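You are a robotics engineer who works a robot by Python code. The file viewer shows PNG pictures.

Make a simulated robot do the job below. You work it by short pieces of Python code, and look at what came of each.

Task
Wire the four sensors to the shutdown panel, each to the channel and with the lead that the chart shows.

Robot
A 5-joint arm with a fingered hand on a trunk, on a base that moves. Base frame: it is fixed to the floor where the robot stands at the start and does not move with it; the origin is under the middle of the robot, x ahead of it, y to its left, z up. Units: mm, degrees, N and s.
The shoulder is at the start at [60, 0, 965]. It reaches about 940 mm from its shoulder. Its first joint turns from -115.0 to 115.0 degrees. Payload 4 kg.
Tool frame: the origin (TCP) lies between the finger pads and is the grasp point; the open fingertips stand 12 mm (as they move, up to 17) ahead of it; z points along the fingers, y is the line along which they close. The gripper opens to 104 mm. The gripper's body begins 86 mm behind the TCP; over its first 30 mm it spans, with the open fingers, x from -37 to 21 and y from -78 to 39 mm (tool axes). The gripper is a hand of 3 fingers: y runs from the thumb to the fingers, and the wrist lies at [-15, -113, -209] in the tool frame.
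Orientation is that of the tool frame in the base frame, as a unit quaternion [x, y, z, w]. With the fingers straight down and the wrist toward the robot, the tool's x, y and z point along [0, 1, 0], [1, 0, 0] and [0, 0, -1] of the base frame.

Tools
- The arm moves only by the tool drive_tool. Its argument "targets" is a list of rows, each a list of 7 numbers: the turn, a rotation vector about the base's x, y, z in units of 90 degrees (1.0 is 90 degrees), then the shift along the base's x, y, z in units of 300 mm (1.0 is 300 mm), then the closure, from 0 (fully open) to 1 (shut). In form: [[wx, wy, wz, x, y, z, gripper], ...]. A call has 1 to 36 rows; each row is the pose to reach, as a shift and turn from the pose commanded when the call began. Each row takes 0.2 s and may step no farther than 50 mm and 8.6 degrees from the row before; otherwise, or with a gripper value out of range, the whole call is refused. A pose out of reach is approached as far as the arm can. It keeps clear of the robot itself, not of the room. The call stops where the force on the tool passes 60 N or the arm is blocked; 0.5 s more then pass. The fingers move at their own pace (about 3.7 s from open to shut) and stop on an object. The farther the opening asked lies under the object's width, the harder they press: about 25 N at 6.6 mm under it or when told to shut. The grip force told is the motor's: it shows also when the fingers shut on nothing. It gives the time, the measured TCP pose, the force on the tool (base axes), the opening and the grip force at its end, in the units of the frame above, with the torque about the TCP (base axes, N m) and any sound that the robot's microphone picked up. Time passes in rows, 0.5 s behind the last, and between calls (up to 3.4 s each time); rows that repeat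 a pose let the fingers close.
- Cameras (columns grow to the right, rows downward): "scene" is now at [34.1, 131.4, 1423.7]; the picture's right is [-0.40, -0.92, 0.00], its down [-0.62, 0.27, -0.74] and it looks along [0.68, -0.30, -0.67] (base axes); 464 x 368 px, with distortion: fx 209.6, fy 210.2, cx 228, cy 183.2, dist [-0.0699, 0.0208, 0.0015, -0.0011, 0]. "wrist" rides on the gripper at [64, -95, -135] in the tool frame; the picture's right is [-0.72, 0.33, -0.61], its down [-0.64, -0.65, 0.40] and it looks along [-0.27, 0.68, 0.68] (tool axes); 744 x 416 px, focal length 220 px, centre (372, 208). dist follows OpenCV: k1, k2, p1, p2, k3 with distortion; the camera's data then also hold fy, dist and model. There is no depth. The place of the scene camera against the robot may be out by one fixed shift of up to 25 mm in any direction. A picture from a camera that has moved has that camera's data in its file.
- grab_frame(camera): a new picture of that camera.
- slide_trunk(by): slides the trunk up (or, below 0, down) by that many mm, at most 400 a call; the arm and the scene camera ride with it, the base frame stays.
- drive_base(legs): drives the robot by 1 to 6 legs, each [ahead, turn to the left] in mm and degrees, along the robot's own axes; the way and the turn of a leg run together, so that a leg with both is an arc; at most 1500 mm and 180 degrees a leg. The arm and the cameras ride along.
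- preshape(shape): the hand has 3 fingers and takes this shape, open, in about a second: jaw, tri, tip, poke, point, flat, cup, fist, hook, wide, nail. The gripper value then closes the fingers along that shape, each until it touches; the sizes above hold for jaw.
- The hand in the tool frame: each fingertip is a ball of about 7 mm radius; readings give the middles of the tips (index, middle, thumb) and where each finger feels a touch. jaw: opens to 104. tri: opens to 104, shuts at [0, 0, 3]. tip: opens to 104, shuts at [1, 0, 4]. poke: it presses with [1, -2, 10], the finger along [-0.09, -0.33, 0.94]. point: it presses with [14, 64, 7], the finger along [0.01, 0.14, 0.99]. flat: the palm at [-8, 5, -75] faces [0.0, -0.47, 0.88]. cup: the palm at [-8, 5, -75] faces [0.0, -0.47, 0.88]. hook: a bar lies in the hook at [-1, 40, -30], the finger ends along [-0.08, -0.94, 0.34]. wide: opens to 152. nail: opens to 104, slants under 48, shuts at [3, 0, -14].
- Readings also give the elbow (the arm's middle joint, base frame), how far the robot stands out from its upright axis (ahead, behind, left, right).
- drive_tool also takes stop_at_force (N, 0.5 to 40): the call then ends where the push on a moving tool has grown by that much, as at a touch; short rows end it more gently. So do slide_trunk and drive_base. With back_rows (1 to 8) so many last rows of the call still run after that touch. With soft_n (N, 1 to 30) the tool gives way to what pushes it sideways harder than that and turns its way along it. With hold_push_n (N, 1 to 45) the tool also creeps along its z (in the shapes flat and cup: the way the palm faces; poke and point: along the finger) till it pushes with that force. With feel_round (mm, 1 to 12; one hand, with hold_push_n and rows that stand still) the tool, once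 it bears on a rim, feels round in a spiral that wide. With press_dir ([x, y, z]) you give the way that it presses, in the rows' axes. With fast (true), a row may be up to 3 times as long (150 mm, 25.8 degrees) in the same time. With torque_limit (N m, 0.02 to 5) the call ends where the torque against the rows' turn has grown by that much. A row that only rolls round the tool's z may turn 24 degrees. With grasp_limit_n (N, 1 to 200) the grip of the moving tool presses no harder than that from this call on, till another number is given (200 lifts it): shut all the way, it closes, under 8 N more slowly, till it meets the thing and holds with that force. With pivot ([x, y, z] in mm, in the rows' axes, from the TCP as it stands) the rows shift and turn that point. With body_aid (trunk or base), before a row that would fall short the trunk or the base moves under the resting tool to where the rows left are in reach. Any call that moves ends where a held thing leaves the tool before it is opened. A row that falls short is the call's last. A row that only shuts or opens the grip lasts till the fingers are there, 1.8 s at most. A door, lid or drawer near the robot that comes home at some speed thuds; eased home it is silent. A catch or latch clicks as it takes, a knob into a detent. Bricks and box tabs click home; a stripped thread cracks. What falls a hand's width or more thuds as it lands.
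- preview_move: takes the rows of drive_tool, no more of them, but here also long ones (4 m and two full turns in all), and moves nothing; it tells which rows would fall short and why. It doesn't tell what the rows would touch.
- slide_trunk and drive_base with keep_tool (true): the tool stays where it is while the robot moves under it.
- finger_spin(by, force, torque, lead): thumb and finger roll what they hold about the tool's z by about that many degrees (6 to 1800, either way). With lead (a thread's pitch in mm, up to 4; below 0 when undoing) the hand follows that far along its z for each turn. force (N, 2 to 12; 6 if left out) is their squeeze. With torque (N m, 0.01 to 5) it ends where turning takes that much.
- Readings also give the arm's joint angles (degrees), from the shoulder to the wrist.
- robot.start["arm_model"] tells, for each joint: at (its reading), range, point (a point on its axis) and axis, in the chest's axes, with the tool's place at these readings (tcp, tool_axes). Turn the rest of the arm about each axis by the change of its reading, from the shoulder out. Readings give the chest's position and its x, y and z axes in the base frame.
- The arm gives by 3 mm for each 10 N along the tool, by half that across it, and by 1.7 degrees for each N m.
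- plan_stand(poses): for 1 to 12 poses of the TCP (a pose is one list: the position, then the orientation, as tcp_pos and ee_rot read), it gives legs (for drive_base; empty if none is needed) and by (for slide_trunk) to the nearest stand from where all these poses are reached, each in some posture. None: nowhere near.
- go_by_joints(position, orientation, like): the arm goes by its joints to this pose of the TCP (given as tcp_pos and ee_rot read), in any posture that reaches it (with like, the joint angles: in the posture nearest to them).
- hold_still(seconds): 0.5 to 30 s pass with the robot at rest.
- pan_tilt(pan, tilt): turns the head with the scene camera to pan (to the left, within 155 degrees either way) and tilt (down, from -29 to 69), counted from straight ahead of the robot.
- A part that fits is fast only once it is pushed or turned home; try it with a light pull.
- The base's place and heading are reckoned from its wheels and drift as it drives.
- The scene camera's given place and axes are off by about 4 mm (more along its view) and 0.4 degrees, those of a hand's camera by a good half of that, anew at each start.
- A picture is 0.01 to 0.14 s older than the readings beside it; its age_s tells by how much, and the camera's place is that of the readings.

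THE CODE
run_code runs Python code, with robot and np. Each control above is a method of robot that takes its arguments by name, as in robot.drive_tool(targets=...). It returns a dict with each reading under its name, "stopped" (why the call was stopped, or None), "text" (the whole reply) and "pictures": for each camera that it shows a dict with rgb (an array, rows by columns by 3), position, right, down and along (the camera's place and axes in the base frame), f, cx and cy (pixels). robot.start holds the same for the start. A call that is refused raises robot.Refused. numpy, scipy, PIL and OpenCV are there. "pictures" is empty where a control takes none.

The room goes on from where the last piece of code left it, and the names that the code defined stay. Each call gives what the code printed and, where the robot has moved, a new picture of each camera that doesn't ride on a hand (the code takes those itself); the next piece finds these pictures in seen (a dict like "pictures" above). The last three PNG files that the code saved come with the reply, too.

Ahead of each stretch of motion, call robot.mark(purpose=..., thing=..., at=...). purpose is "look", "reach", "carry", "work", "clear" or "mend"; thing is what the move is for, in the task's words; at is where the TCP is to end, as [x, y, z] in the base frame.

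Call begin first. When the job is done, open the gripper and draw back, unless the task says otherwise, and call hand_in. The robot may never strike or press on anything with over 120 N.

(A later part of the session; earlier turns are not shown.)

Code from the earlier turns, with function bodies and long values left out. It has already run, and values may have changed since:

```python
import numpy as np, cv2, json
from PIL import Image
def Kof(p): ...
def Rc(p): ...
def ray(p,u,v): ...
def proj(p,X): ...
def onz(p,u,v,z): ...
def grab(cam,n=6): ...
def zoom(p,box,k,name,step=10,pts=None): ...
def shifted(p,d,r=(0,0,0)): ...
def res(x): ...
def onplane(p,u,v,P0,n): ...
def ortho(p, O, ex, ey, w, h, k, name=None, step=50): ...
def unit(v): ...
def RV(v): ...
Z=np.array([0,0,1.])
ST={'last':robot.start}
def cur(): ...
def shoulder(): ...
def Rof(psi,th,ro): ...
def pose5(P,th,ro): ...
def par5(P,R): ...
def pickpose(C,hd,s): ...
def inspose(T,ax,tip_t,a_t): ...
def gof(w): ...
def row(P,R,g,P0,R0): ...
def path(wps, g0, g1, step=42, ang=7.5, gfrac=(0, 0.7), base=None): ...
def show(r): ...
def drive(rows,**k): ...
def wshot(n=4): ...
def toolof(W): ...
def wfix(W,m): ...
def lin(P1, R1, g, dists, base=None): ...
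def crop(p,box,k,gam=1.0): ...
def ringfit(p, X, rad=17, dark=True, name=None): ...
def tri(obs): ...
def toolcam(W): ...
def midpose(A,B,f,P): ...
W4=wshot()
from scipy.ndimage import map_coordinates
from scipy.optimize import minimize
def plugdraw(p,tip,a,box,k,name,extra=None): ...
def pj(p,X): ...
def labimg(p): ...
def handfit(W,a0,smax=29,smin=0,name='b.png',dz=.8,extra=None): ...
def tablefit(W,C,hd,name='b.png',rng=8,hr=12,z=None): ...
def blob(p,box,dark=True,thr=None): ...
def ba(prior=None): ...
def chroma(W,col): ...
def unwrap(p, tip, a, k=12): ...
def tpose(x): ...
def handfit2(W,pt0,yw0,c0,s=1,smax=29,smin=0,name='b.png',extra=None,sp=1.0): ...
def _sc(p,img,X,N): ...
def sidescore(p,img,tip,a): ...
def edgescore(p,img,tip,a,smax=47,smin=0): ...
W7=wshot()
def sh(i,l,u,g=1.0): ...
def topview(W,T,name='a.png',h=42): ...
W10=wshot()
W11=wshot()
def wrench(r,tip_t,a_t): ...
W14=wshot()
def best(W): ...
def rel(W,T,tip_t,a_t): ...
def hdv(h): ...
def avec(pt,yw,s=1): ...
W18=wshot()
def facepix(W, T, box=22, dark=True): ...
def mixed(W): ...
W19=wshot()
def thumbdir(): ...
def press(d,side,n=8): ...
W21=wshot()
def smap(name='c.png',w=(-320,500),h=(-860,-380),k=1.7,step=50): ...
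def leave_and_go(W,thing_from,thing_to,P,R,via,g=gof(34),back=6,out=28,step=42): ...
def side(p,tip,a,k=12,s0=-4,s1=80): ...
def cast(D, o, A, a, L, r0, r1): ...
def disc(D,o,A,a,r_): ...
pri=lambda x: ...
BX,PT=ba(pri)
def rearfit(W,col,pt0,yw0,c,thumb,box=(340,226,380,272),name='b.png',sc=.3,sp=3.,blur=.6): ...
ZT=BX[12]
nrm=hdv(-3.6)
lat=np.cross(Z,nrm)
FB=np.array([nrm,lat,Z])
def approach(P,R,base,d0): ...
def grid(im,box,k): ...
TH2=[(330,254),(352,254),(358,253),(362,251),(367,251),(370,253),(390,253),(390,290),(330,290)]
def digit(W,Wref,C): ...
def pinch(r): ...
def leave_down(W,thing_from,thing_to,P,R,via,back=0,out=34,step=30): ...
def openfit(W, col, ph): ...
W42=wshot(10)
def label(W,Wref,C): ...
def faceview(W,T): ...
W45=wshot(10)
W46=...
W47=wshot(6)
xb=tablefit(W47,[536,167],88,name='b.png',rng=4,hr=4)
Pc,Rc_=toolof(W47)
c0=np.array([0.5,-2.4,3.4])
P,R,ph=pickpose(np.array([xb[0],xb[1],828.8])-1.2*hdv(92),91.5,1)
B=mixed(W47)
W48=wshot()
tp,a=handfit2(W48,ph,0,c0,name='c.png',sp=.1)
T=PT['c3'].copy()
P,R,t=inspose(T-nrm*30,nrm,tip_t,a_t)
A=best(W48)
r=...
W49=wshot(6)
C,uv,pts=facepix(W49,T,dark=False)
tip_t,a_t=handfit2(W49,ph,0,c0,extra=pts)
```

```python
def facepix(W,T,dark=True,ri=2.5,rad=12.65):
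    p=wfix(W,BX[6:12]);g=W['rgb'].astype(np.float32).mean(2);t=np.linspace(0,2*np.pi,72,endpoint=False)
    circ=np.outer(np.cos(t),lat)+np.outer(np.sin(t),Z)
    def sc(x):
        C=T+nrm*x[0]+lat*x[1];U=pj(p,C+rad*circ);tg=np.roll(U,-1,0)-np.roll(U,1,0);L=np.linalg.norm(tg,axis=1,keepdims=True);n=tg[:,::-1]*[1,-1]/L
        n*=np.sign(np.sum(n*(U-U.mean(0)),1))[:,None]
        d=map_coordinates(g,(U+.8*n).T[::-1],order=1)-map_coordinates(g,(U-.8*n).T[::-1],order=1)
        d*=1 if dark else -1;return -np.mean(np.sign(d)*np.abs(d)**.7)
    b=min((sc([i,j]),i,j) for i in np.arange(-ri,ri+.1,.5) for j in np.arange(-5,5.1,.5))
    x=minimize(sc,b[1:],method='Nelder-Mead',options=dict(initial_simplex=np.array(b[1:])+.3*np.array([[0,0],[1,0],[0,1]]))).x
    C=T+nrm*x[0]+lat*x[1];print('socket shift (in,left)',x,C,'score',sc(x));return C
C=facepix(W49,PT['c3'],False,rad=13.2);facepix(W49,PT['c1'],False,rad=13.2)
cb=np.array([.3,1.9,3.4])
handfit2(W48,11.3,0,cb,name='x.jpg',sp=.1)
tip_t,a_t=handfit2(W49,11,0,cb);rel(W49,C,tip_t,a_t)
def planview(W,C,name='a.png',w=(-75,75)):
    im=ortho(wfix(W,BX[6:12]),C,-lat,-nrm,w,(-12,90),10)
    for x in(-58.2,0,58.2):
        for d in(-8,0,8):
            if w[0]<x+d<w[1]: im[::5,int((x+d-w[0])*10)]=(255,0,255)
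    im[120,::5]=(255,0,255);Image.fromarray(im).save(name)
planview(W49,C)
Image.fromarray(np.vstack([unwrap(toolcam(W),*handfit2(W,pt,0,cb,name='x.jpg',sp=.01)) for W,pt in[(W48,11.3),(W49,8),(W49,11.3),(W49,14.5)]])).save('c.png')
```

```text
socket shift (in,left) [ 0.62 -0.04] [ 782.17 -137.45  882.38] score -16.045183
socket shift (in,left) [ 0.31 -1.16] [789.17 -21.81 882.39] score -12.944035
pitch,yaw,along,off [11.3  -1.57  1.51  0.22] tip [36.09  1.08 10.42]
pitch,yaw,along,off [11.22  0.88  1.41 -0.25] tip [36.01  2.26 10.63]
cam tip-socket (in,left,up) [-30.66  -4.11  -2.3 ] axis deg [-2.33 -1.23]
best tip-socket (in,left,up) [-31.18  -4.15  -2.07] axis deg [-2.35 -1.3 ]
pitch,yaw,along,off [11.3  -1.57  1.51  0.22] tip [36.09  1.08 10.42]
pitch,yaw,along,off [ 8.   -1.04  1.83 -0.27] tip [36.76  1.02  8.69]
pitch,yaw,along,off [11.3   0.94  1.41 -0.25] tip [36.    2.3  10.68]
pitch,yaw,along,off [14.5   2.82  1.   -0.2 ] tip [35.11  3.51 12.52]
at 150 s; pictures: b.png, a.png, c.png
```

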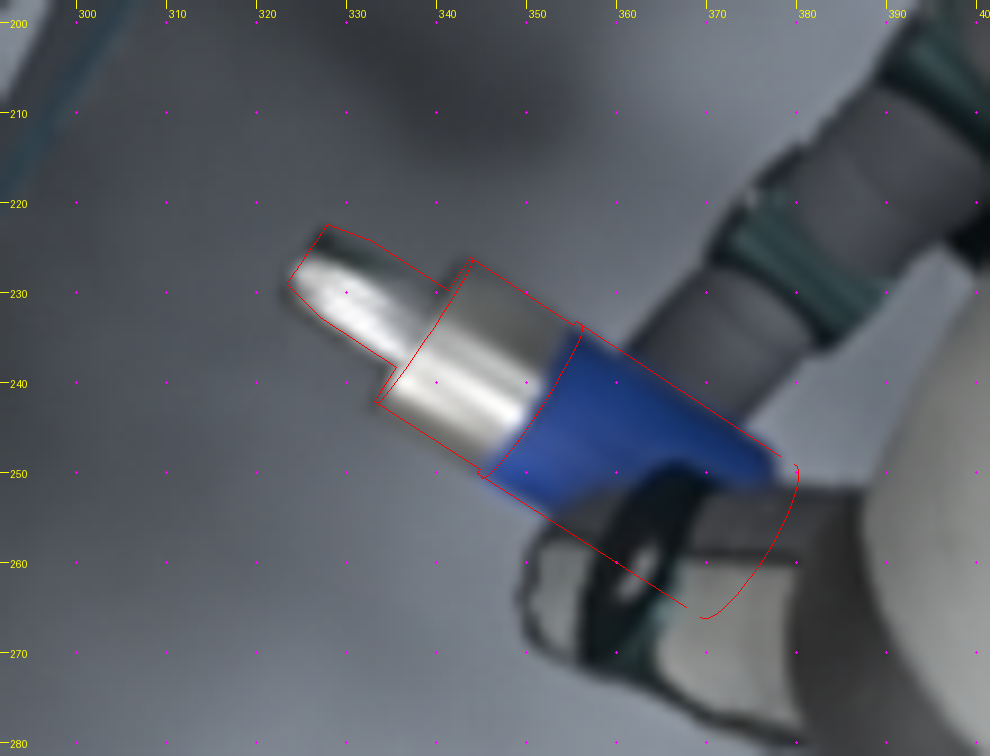

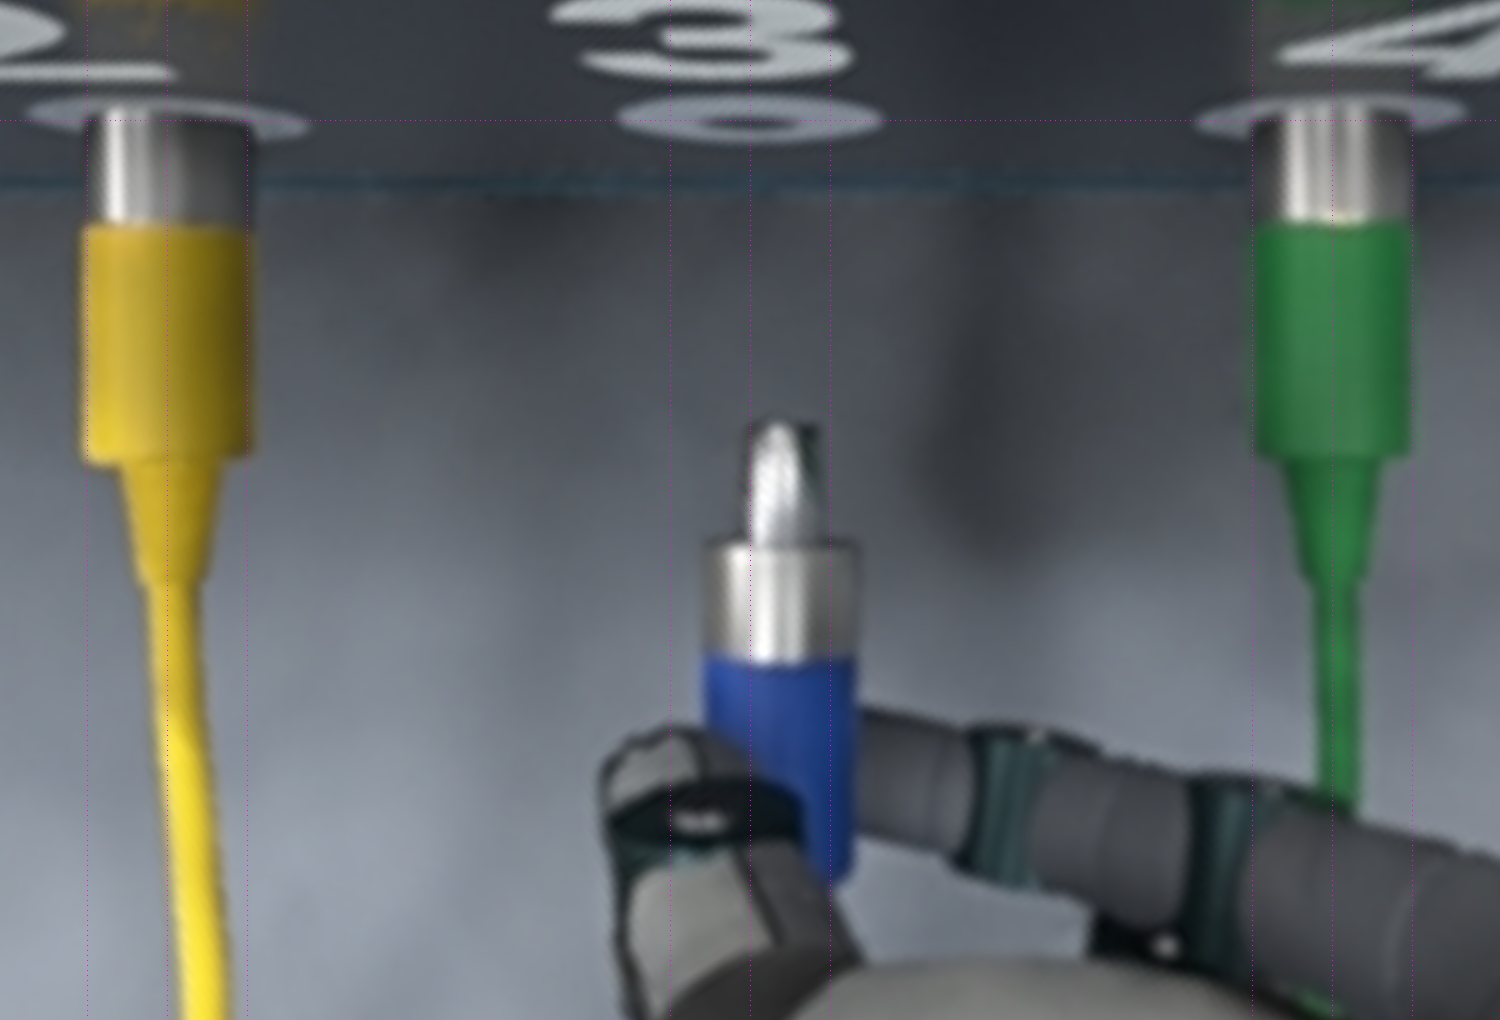

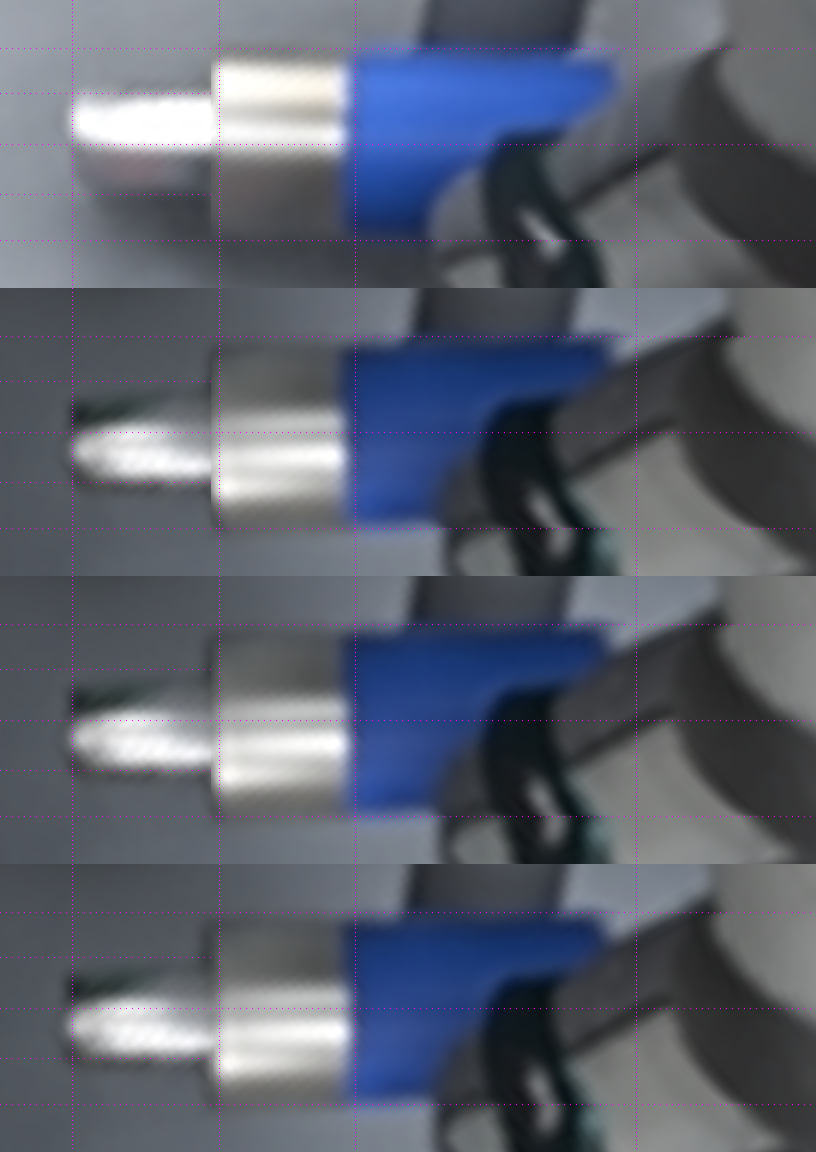

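```python
tip_t,a_t=handfit2(W49,10.5,0,cb,sp=.01,name='x.jpg');T=C.copy()
P,R,t=inspose(T-1.3*lat-.4*Z,nrm-np.radians(1.3)*lat,tip_t,a_t);B=mixed(W49);print(FB@(P-B[0]),par5(P+22*nrm,R)[4])
robot.mark(purpose='work',thing='blue lead into channel 3',at=(P+nrm*12).round().tolist())
r=drive(lin(P,R,1,[nrm*d for d in np.r_[-25,-17,-10,-6,-3.5,np.arange(-1.8,12,1.2)]],B),stop_at_force=4)
W50=wshot(6)
Image.fromarray(W50['rgb']).resize((1488,832),Image.BICUBIC).save('a.png')
tp,a=handfit2(W50,10.5,0,cb,smin=14);rel(W50,T,tp,a);wrench(r,tp,a);planview(W50,T,'c.png')
```

```text
pitch,yaw,along,off [10.5   0.44  1.53 -0.21] tip [36.21  2.01 10.18]
[30.51  2.2   0.84] 686.9556584994485
{'stopped': "stopped in row 11: the force on the tool changed by as much as was asked; the commanded pose now lies on the row's line, as far along as the tool got", 'time': 152.5, 'tcp_pos': [744.9, -136.3, 885.0], 'ee_rot': [0.945, -0.067, 0.1, -0.303], 'ft_force': [-1.8, -0.8, -0.2], 'wrist_torque': [-0.01, 0.01, 0.02], 'grip_width': 10.0, 'grip_force': 25.8, 'fingertips': [[0.6, 13.3, 4.1], [-8.3, -2.3, -58.6], [0.3, -10.2, 1.8]]}
touch: [[1.0, 10.1, 4.5], -, [-0.1, -5.4, 2.8]] | joint angles: [14.2, 53.0, 0.0, 46.9, 0.0, 71.5, 86.8] | joints allow a turn about the tool's z of: [10.0, -10.0] | stopped in row 11: the force on the tool changed by as much as was asked; the commanded pose now lies on the row's line, as far along as the tool got
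pitch,yaw,along,off [10.63 -2.08  1.13 -0.12] tip [35.78  0.49 10.13]
cam tip-socket (in,left,up) [-0.75 -0.14 -0.01] axis deg [0.58 1.19]
best tip-socket (in,left,up) [-0.48 -0.22 -0.22] axis deg [0.61 1.18]
F(in,left,up) [-1.75 -0.91  0.3 ] M at pin [-0.01  0.01  0.05]
at 153 s; pictures: scene, a.png, b.png, c.png
```

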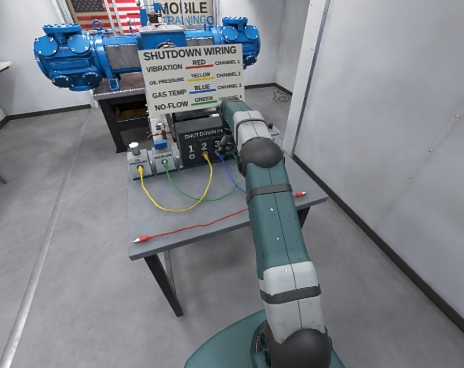

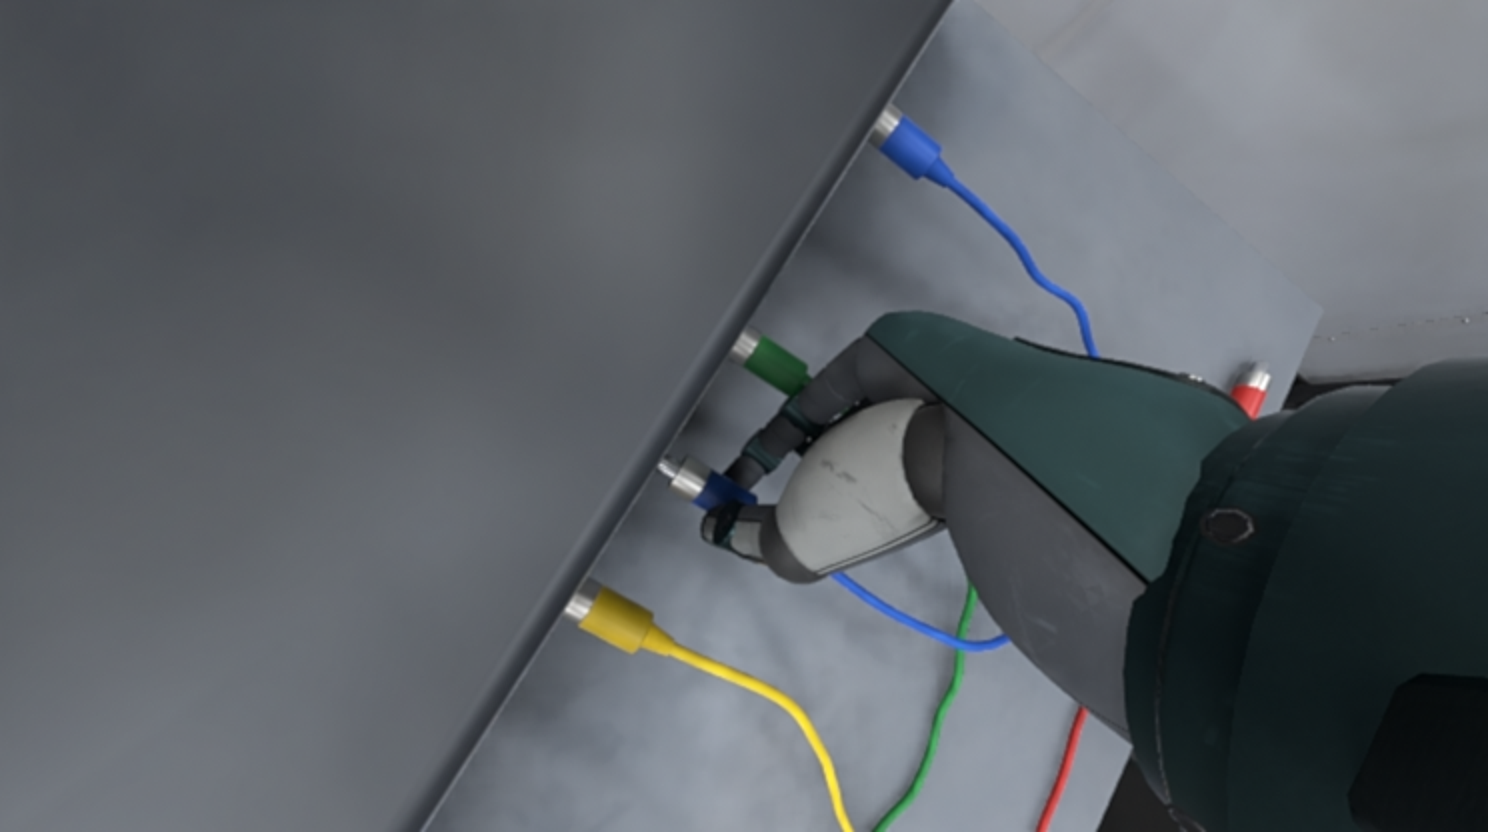

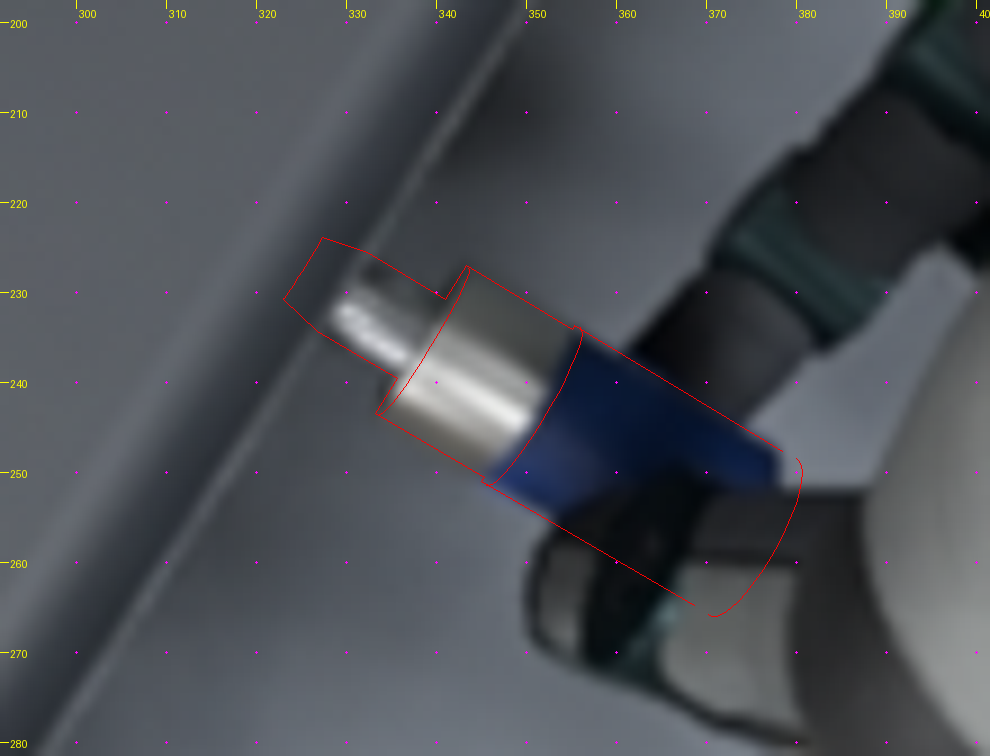

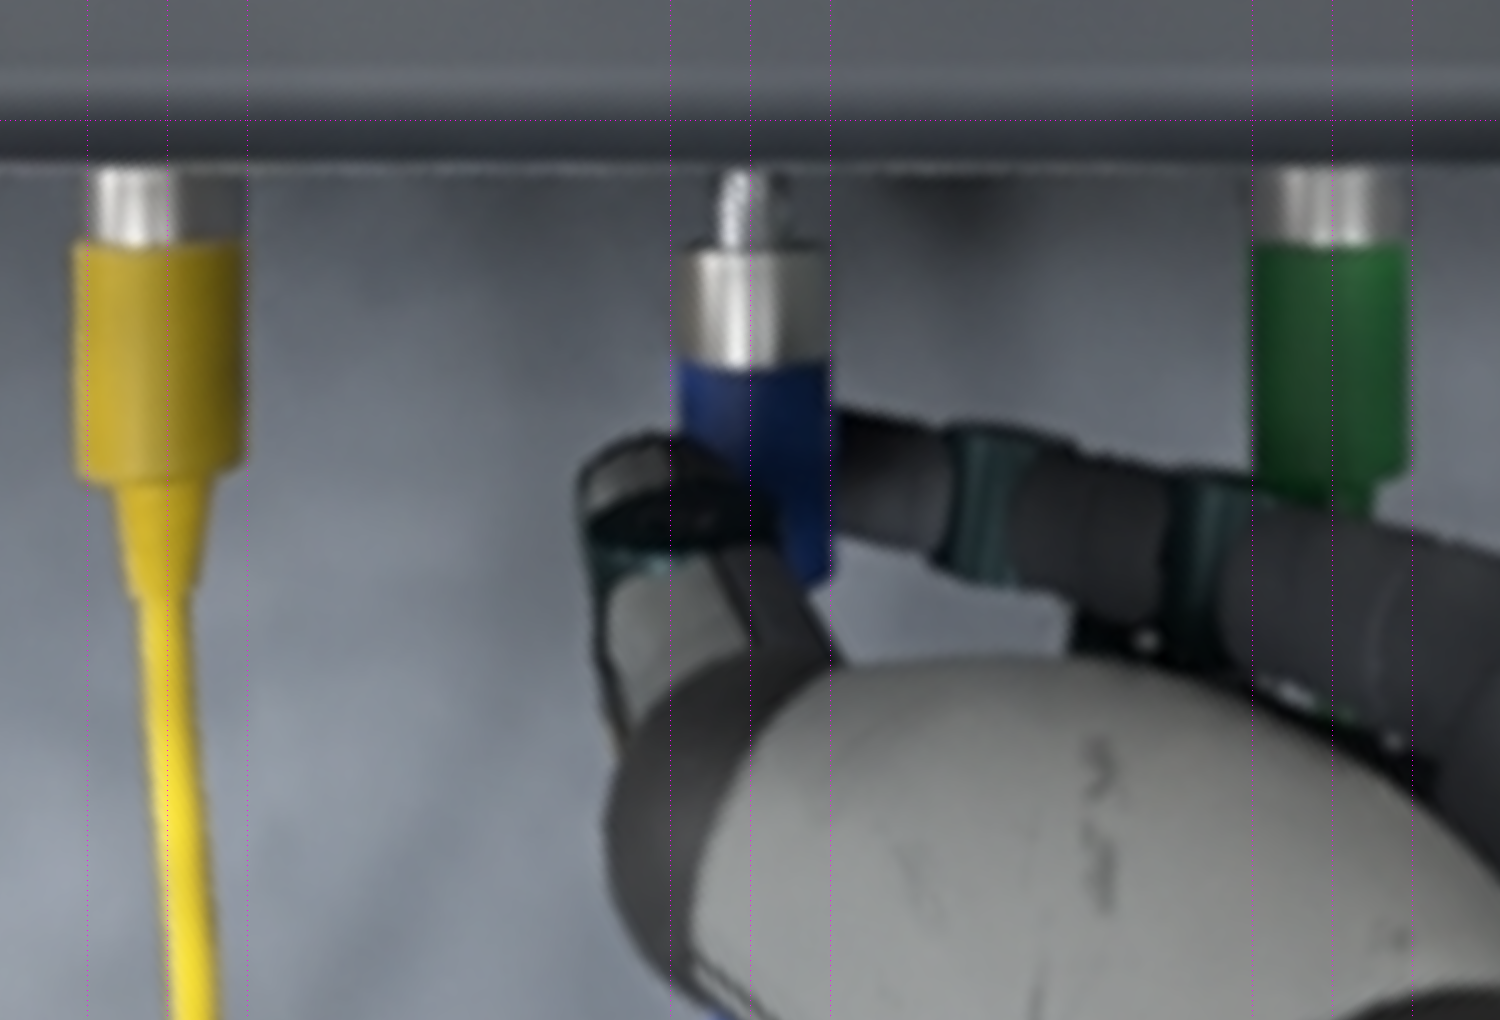

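```python
r=drive([sh(-1,.3,.7),sh(-1,.6,1.5)]+[sh(d,.6,1.5) for d in np.arange(0,13,1.2)],stop_at_force=4.5)
W51=wshot(6)
tp,a=handfit2(W51,10.5,0,cb,smin=16);rel(W51,T,tp,a);wrench(r,tp,a);planview(W51,T,'c.png')
```

```text
{'stopped': "stopped in row 10: the force on the tool changed by as much as was asked; the commanded pose now lies on the row's line, as far along as the tool got", 'time': 155.0, 'tcp_pos': [750.4, -136.7, 887.0], 'ee_rot': [0.945, -0.067, 0.101, -0.304], 'ft_force': [-2.0, -0.3, -0.4], 'wrist_torque': [0.0, -0.03, 0.01], 'grip_width': 10.1, 'grip_force': 25.2, 'fingertips': [[-0.8, 13.0, 3.2], [-8.3, -2.3, -58.6], [0.6, -10.0, 2.7]]}
touch: [[0.0, 9.4, 3.4], -, [-0.2, -5.5, 2.9]] | joint angles: [14.1, 54.6, 0.0, 43.6, 0.0, 73.2, 86.9] | joints allow a turn about the tool's z of: [10.0, -10.0] | stopped in row 10: the force on the tool changed by as much as was asked; the commanded pose now lies on the row's line, as far along as the tool got
pitch,yaw,along,off [10.86  0.66  0.57 -0.36] tip [35.23  2.03 10.31]
cam tip-socket (in,left,up) [ 5.43 -1.09 -0.47] axis deg [-1.41 -0.47]
best tip-socket (in,left,up) [ 5.1  -1.26  0.02] axis deg [-1.44 -0.49]
F(in,left,up) [-1.98 -0.42  0.1 ] M at pin [ 0.   -0.04  0.02]
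at 155 s; pictures: scene, b.png, c.png
```

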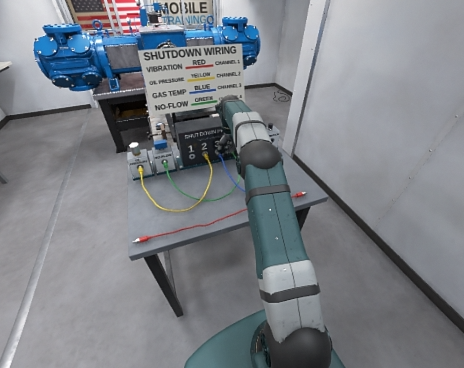

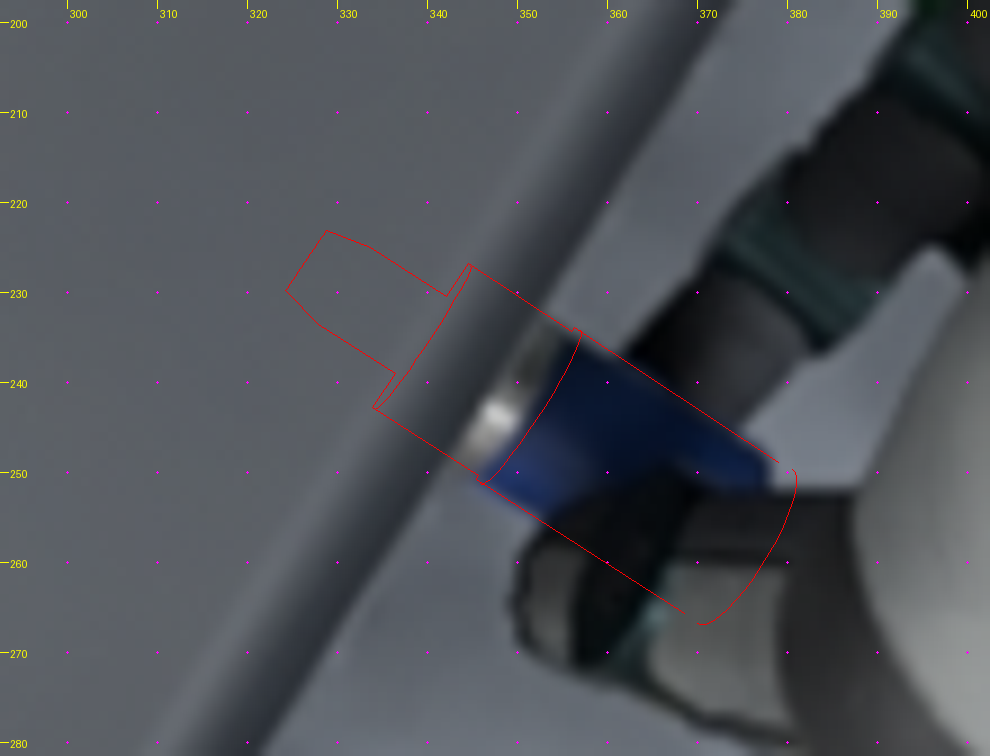

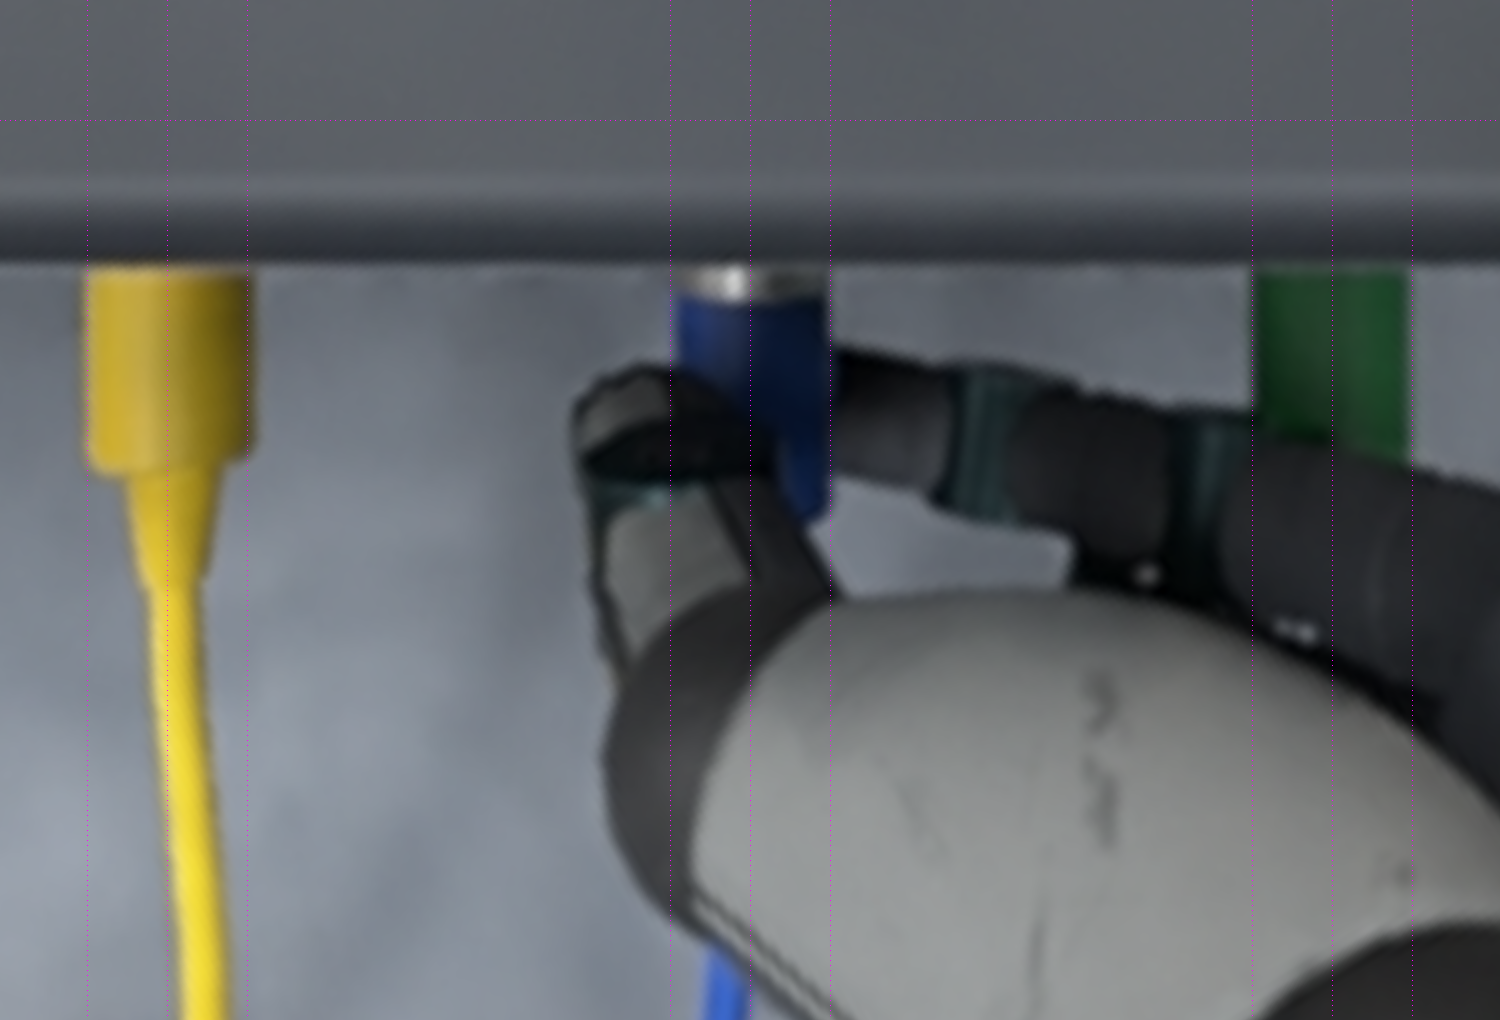

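```python
r=drive(press(16.5,2.6))
W52=wshot(6);wrench(r,tp,a)
if 'snap' in r['text']:
    F=-(np.array(r['ft_force'])@nrm)
    r=drive(press(-(F+6)*.42,-2.3,4))
    W53=wshot(6);wrench(r,tp,a);planview(W53,T,'a.png');Image.fromarray(W53['rgb']).resize((1488,832),Image.BICUBIC).save('b.png')
else: planview(W52,T,'a.png')
smap()
```

```text
{'stopped': None, 'time': 156.9, 'tcp_pos': [760.8, -135.7, 887.6], 'ee_rot': [0.945, -0.07, 0.096, -0.306], 'ft_force': [-18.8, 0.4, -1.0], 'wrist_torque': [-0.03, 0.15, -0.13], 'grip_width': 9.3, 'grip_force': 24.5, 'fingertips': [[-0.8, 14.1, 4.3], [-8.3, -2.3, -58.6], [-5.4, -9.3, 2.0]]}
touch: [[-0.8, 11.4, 3.6], -, [-5.3, -3.8, 1.8]] | joint angles: [13.8, 60.3, 0.0, 32.8, 0.0, 78.9, 87.3] | joints allow a turn about the tool's z of: [0.0, -10.0] | heard: snap
F(in,left,up) [-18.79  -0.78  -0.5 ] M at pin [-0.04  0.05 -0.1 ]
{'stopped': None, 'time': 158.0, 'tcp_pos': [758.0, -137.1, 885.8], 'ee_rot': [0.945, -0.064, 0.099, -0.304], 'ft_force': [4.7, -0.6, 1.4], 'wrist_torque': [-0.01, -0.03, 0.01], 'grip_width': 9.2, 'grip_force': 24.7, 'fingertips': [[1.4, 14.1, 3.7], [-8.3, -2.3, -58.6], [-2.3, -8.9, 2.5]]}
touch: [[-0.3, 9.6, 4.0], -, [-1.6, -5.1, 2.1]] | joint angles: [14.0, 57.1, 0.0, 39.1, 0.0, 75.2, 86.8] | joints allow a turn about the tool's z of: [0.0, -10.0]
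F(in,left,up) [ 4.73 -0.3   1.9 ] M at pin [-0.01  0.05  0.02]
at 158 s; pictures: scene, a.png, b.png, c.png
```

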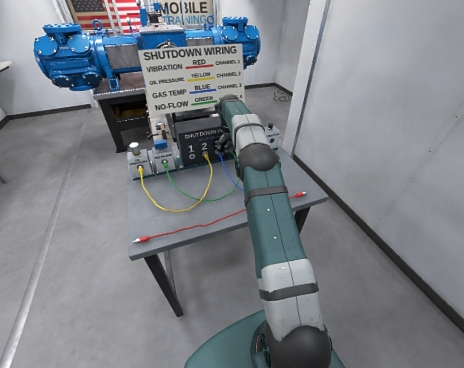

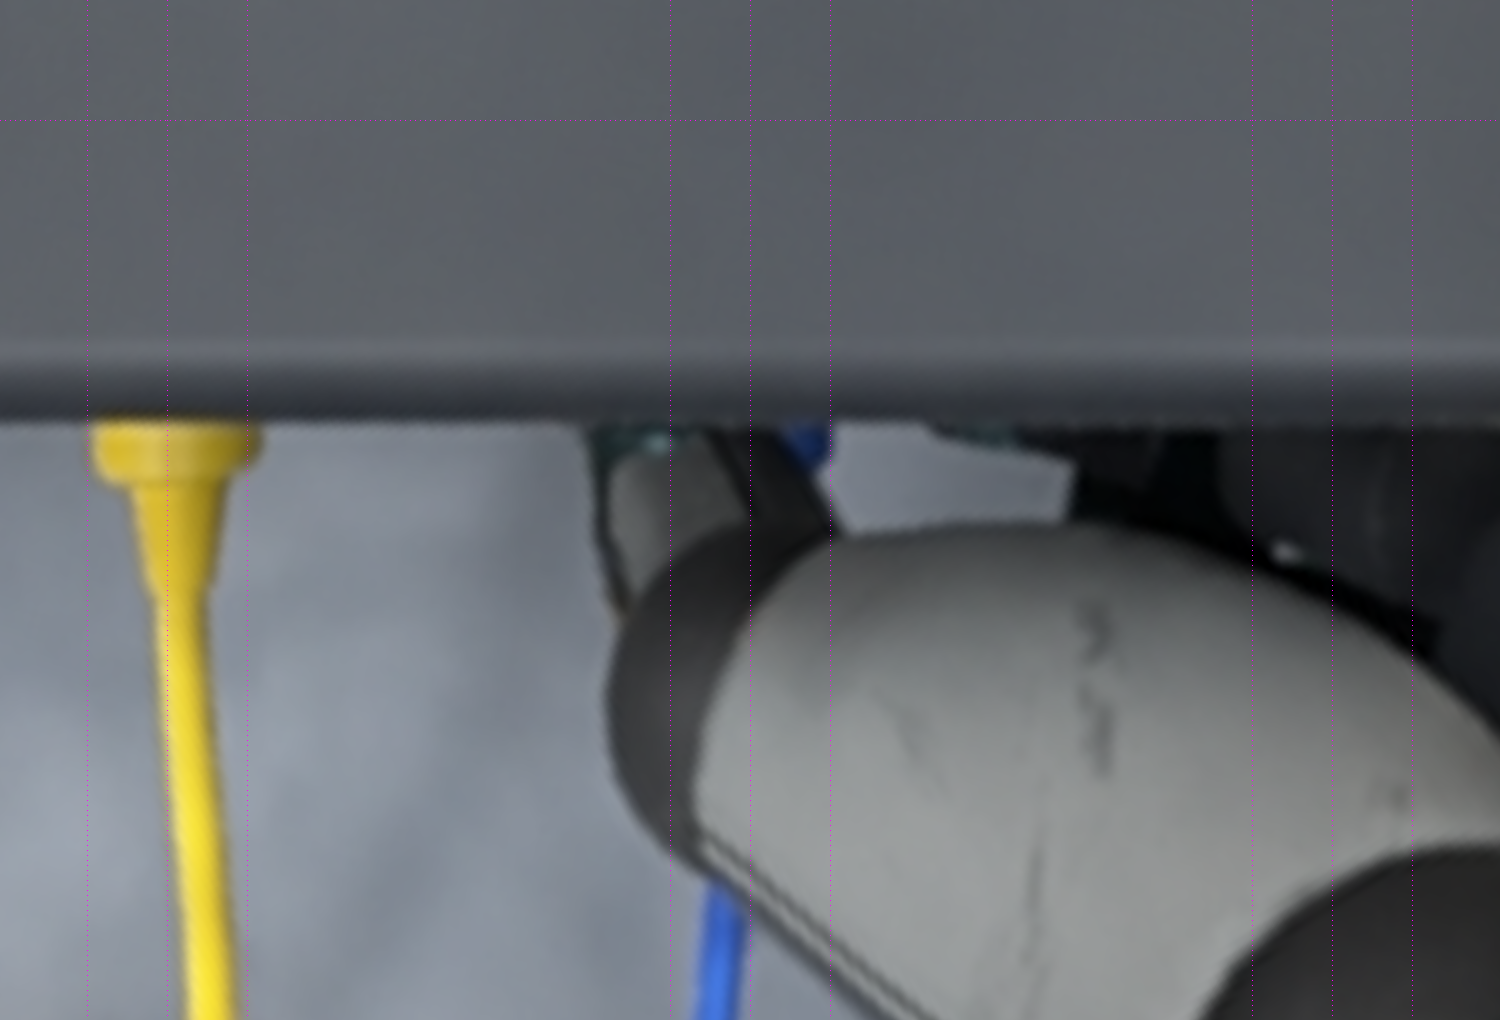

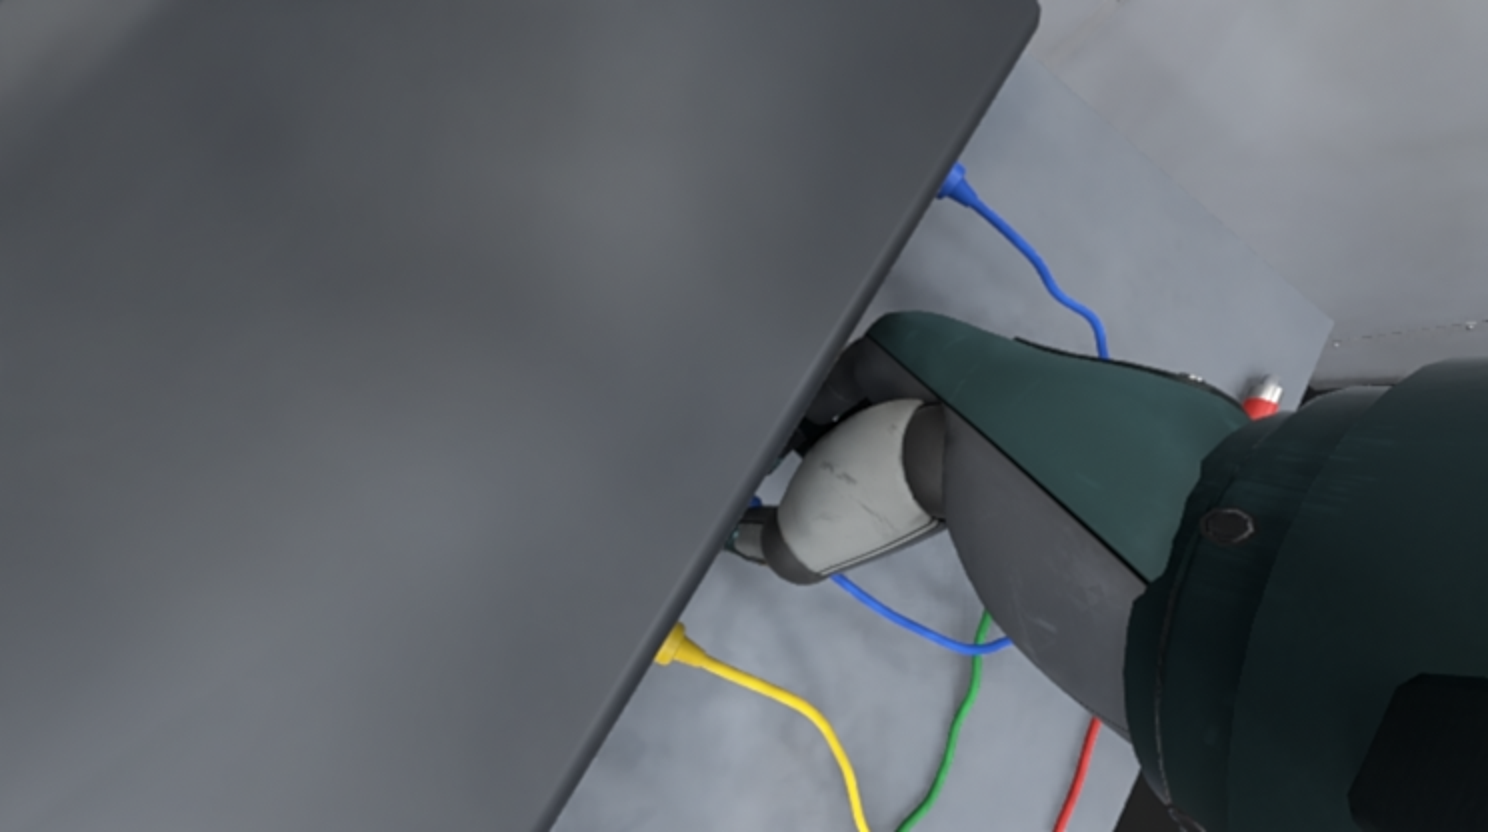

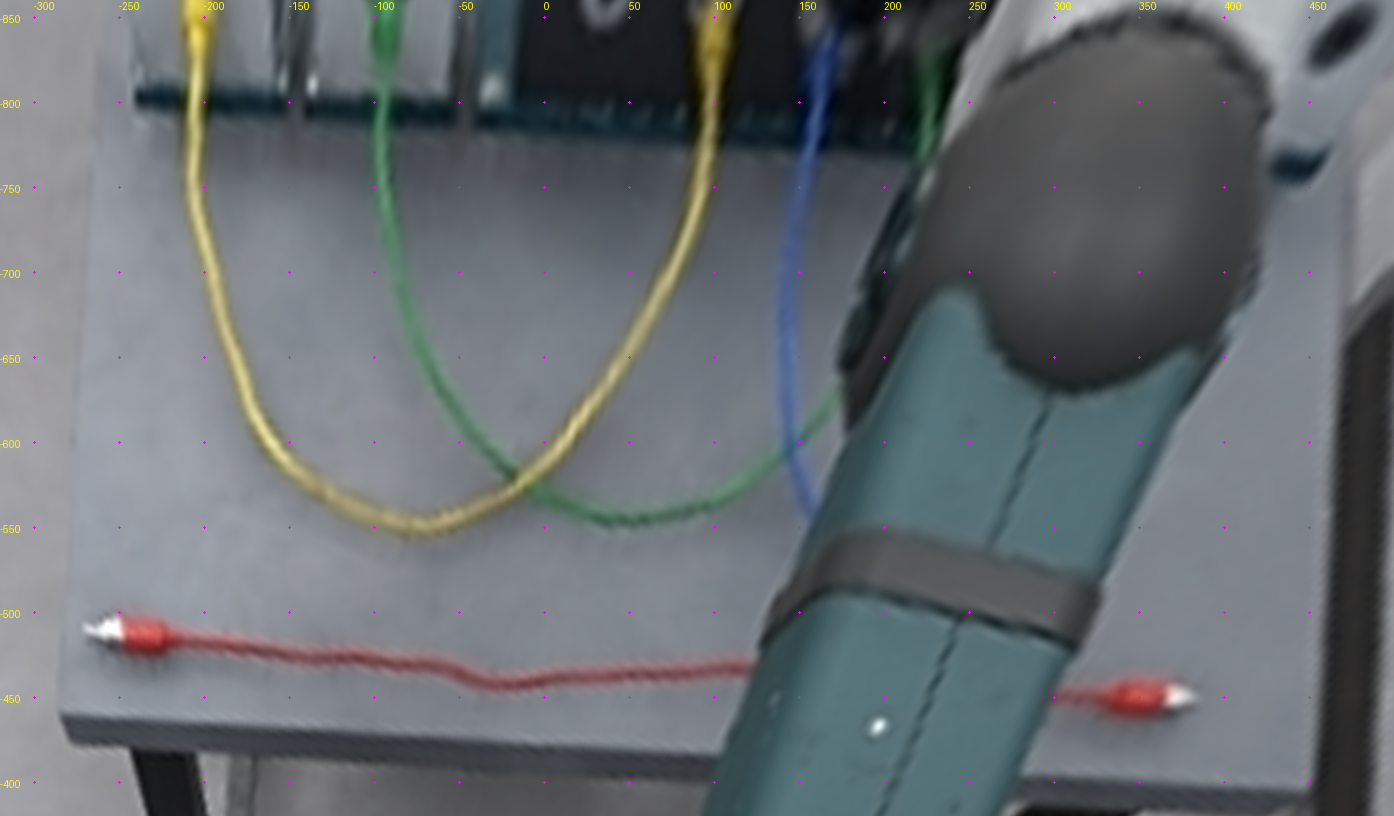

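```python
P,R,ph=pickpose(np.array([487.5,232.5,828.7])-1.5*hdv(85),85,1);print(P,ph)
ST['gopen']=gof(27)
r=leave_down(W53,'blue lead at channel 3','red lead, left plug',P,R,[(.2,[680,-90,935])],back=8,out=27,step=34)
Image.fromarray(ST['Wl']['rgb']).resize((1488,832),Image.BICUBIC).save('c.png')
W54=wshot(6);print(best(W54)[0])
xb=tablefit(W54,[487,232],85,name='b.png',rng=4,hr=4)
Pc,Rc_=toolof(W54);print('plug in hand',Rc_.T@([xb[0],xb[1],ZT+8]-Pc),Rc_.T@hdv(xb[2]))
Image.fromarray(W54['rgb']).resize((1488,832),Image.BICUBIC).save('a.png')
```

```text
[488.99 228.89 831.76] 24.809101316018126
{'stopped': None, 'time': 159.6, 'tcp_pos': [743.1, -151.7, 910.3], 'ee_rot': [0.944, -0.077, 0.105, -0.303], 'ft_force': [0.6, 0.3, 0.5], 'wrist_torque': [-0.02, -0.04, 0.01], 'grip_width': 28.4, 'grip_force': 0.1, 'fingertips': [[0.1, 21.9, 3.5], [-8.6, -3.9, -49.1], [0.5, -21.7, 3.3]]}
joint angles: [15.5, 52.9, 0.0, 42.9, 0.0, 75.6, 86.7] | joints allow a turn about the tool's z of: [10.0, -10.0]
{'stopped': None, 'time': 163.7, 'tcp_pos': [488.7, 229.3, 832.1], 'ee_rot': [0.72, 0.659, 0.159, -0.146], 'ft_force': [0.2, 0.4, 1.4], 'wrist_torque': [-0.01, -0.04, 0.02], 'grip_width': 33.7, 'grip_force': 0.2, 'fingertips': [[-0.5, 23.5, 3.5], [-8.8, -4.1, -46.9], [0.0, -23.7, 3.0]]}
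touch: [[-5.3, 24.2, 10.7], -, [-6.4, -26.3, 10.9]] | joint angles: [-24.2, 12.0, 0.0, 134.0, 0.0, -9.5, 37.7] | joints allow a turn about the tool's z of: [0.0, 0.0]
[488.22 228.51 831.92]
tablefit [486.83 232.19  87.94] -459.53913661513377
plug in hand [ 2.4  -1.29  5.2 ] [ 0.91 -0.05  0.42]
at 164 s; pictures: scene, c.png, b.png, a.png
```

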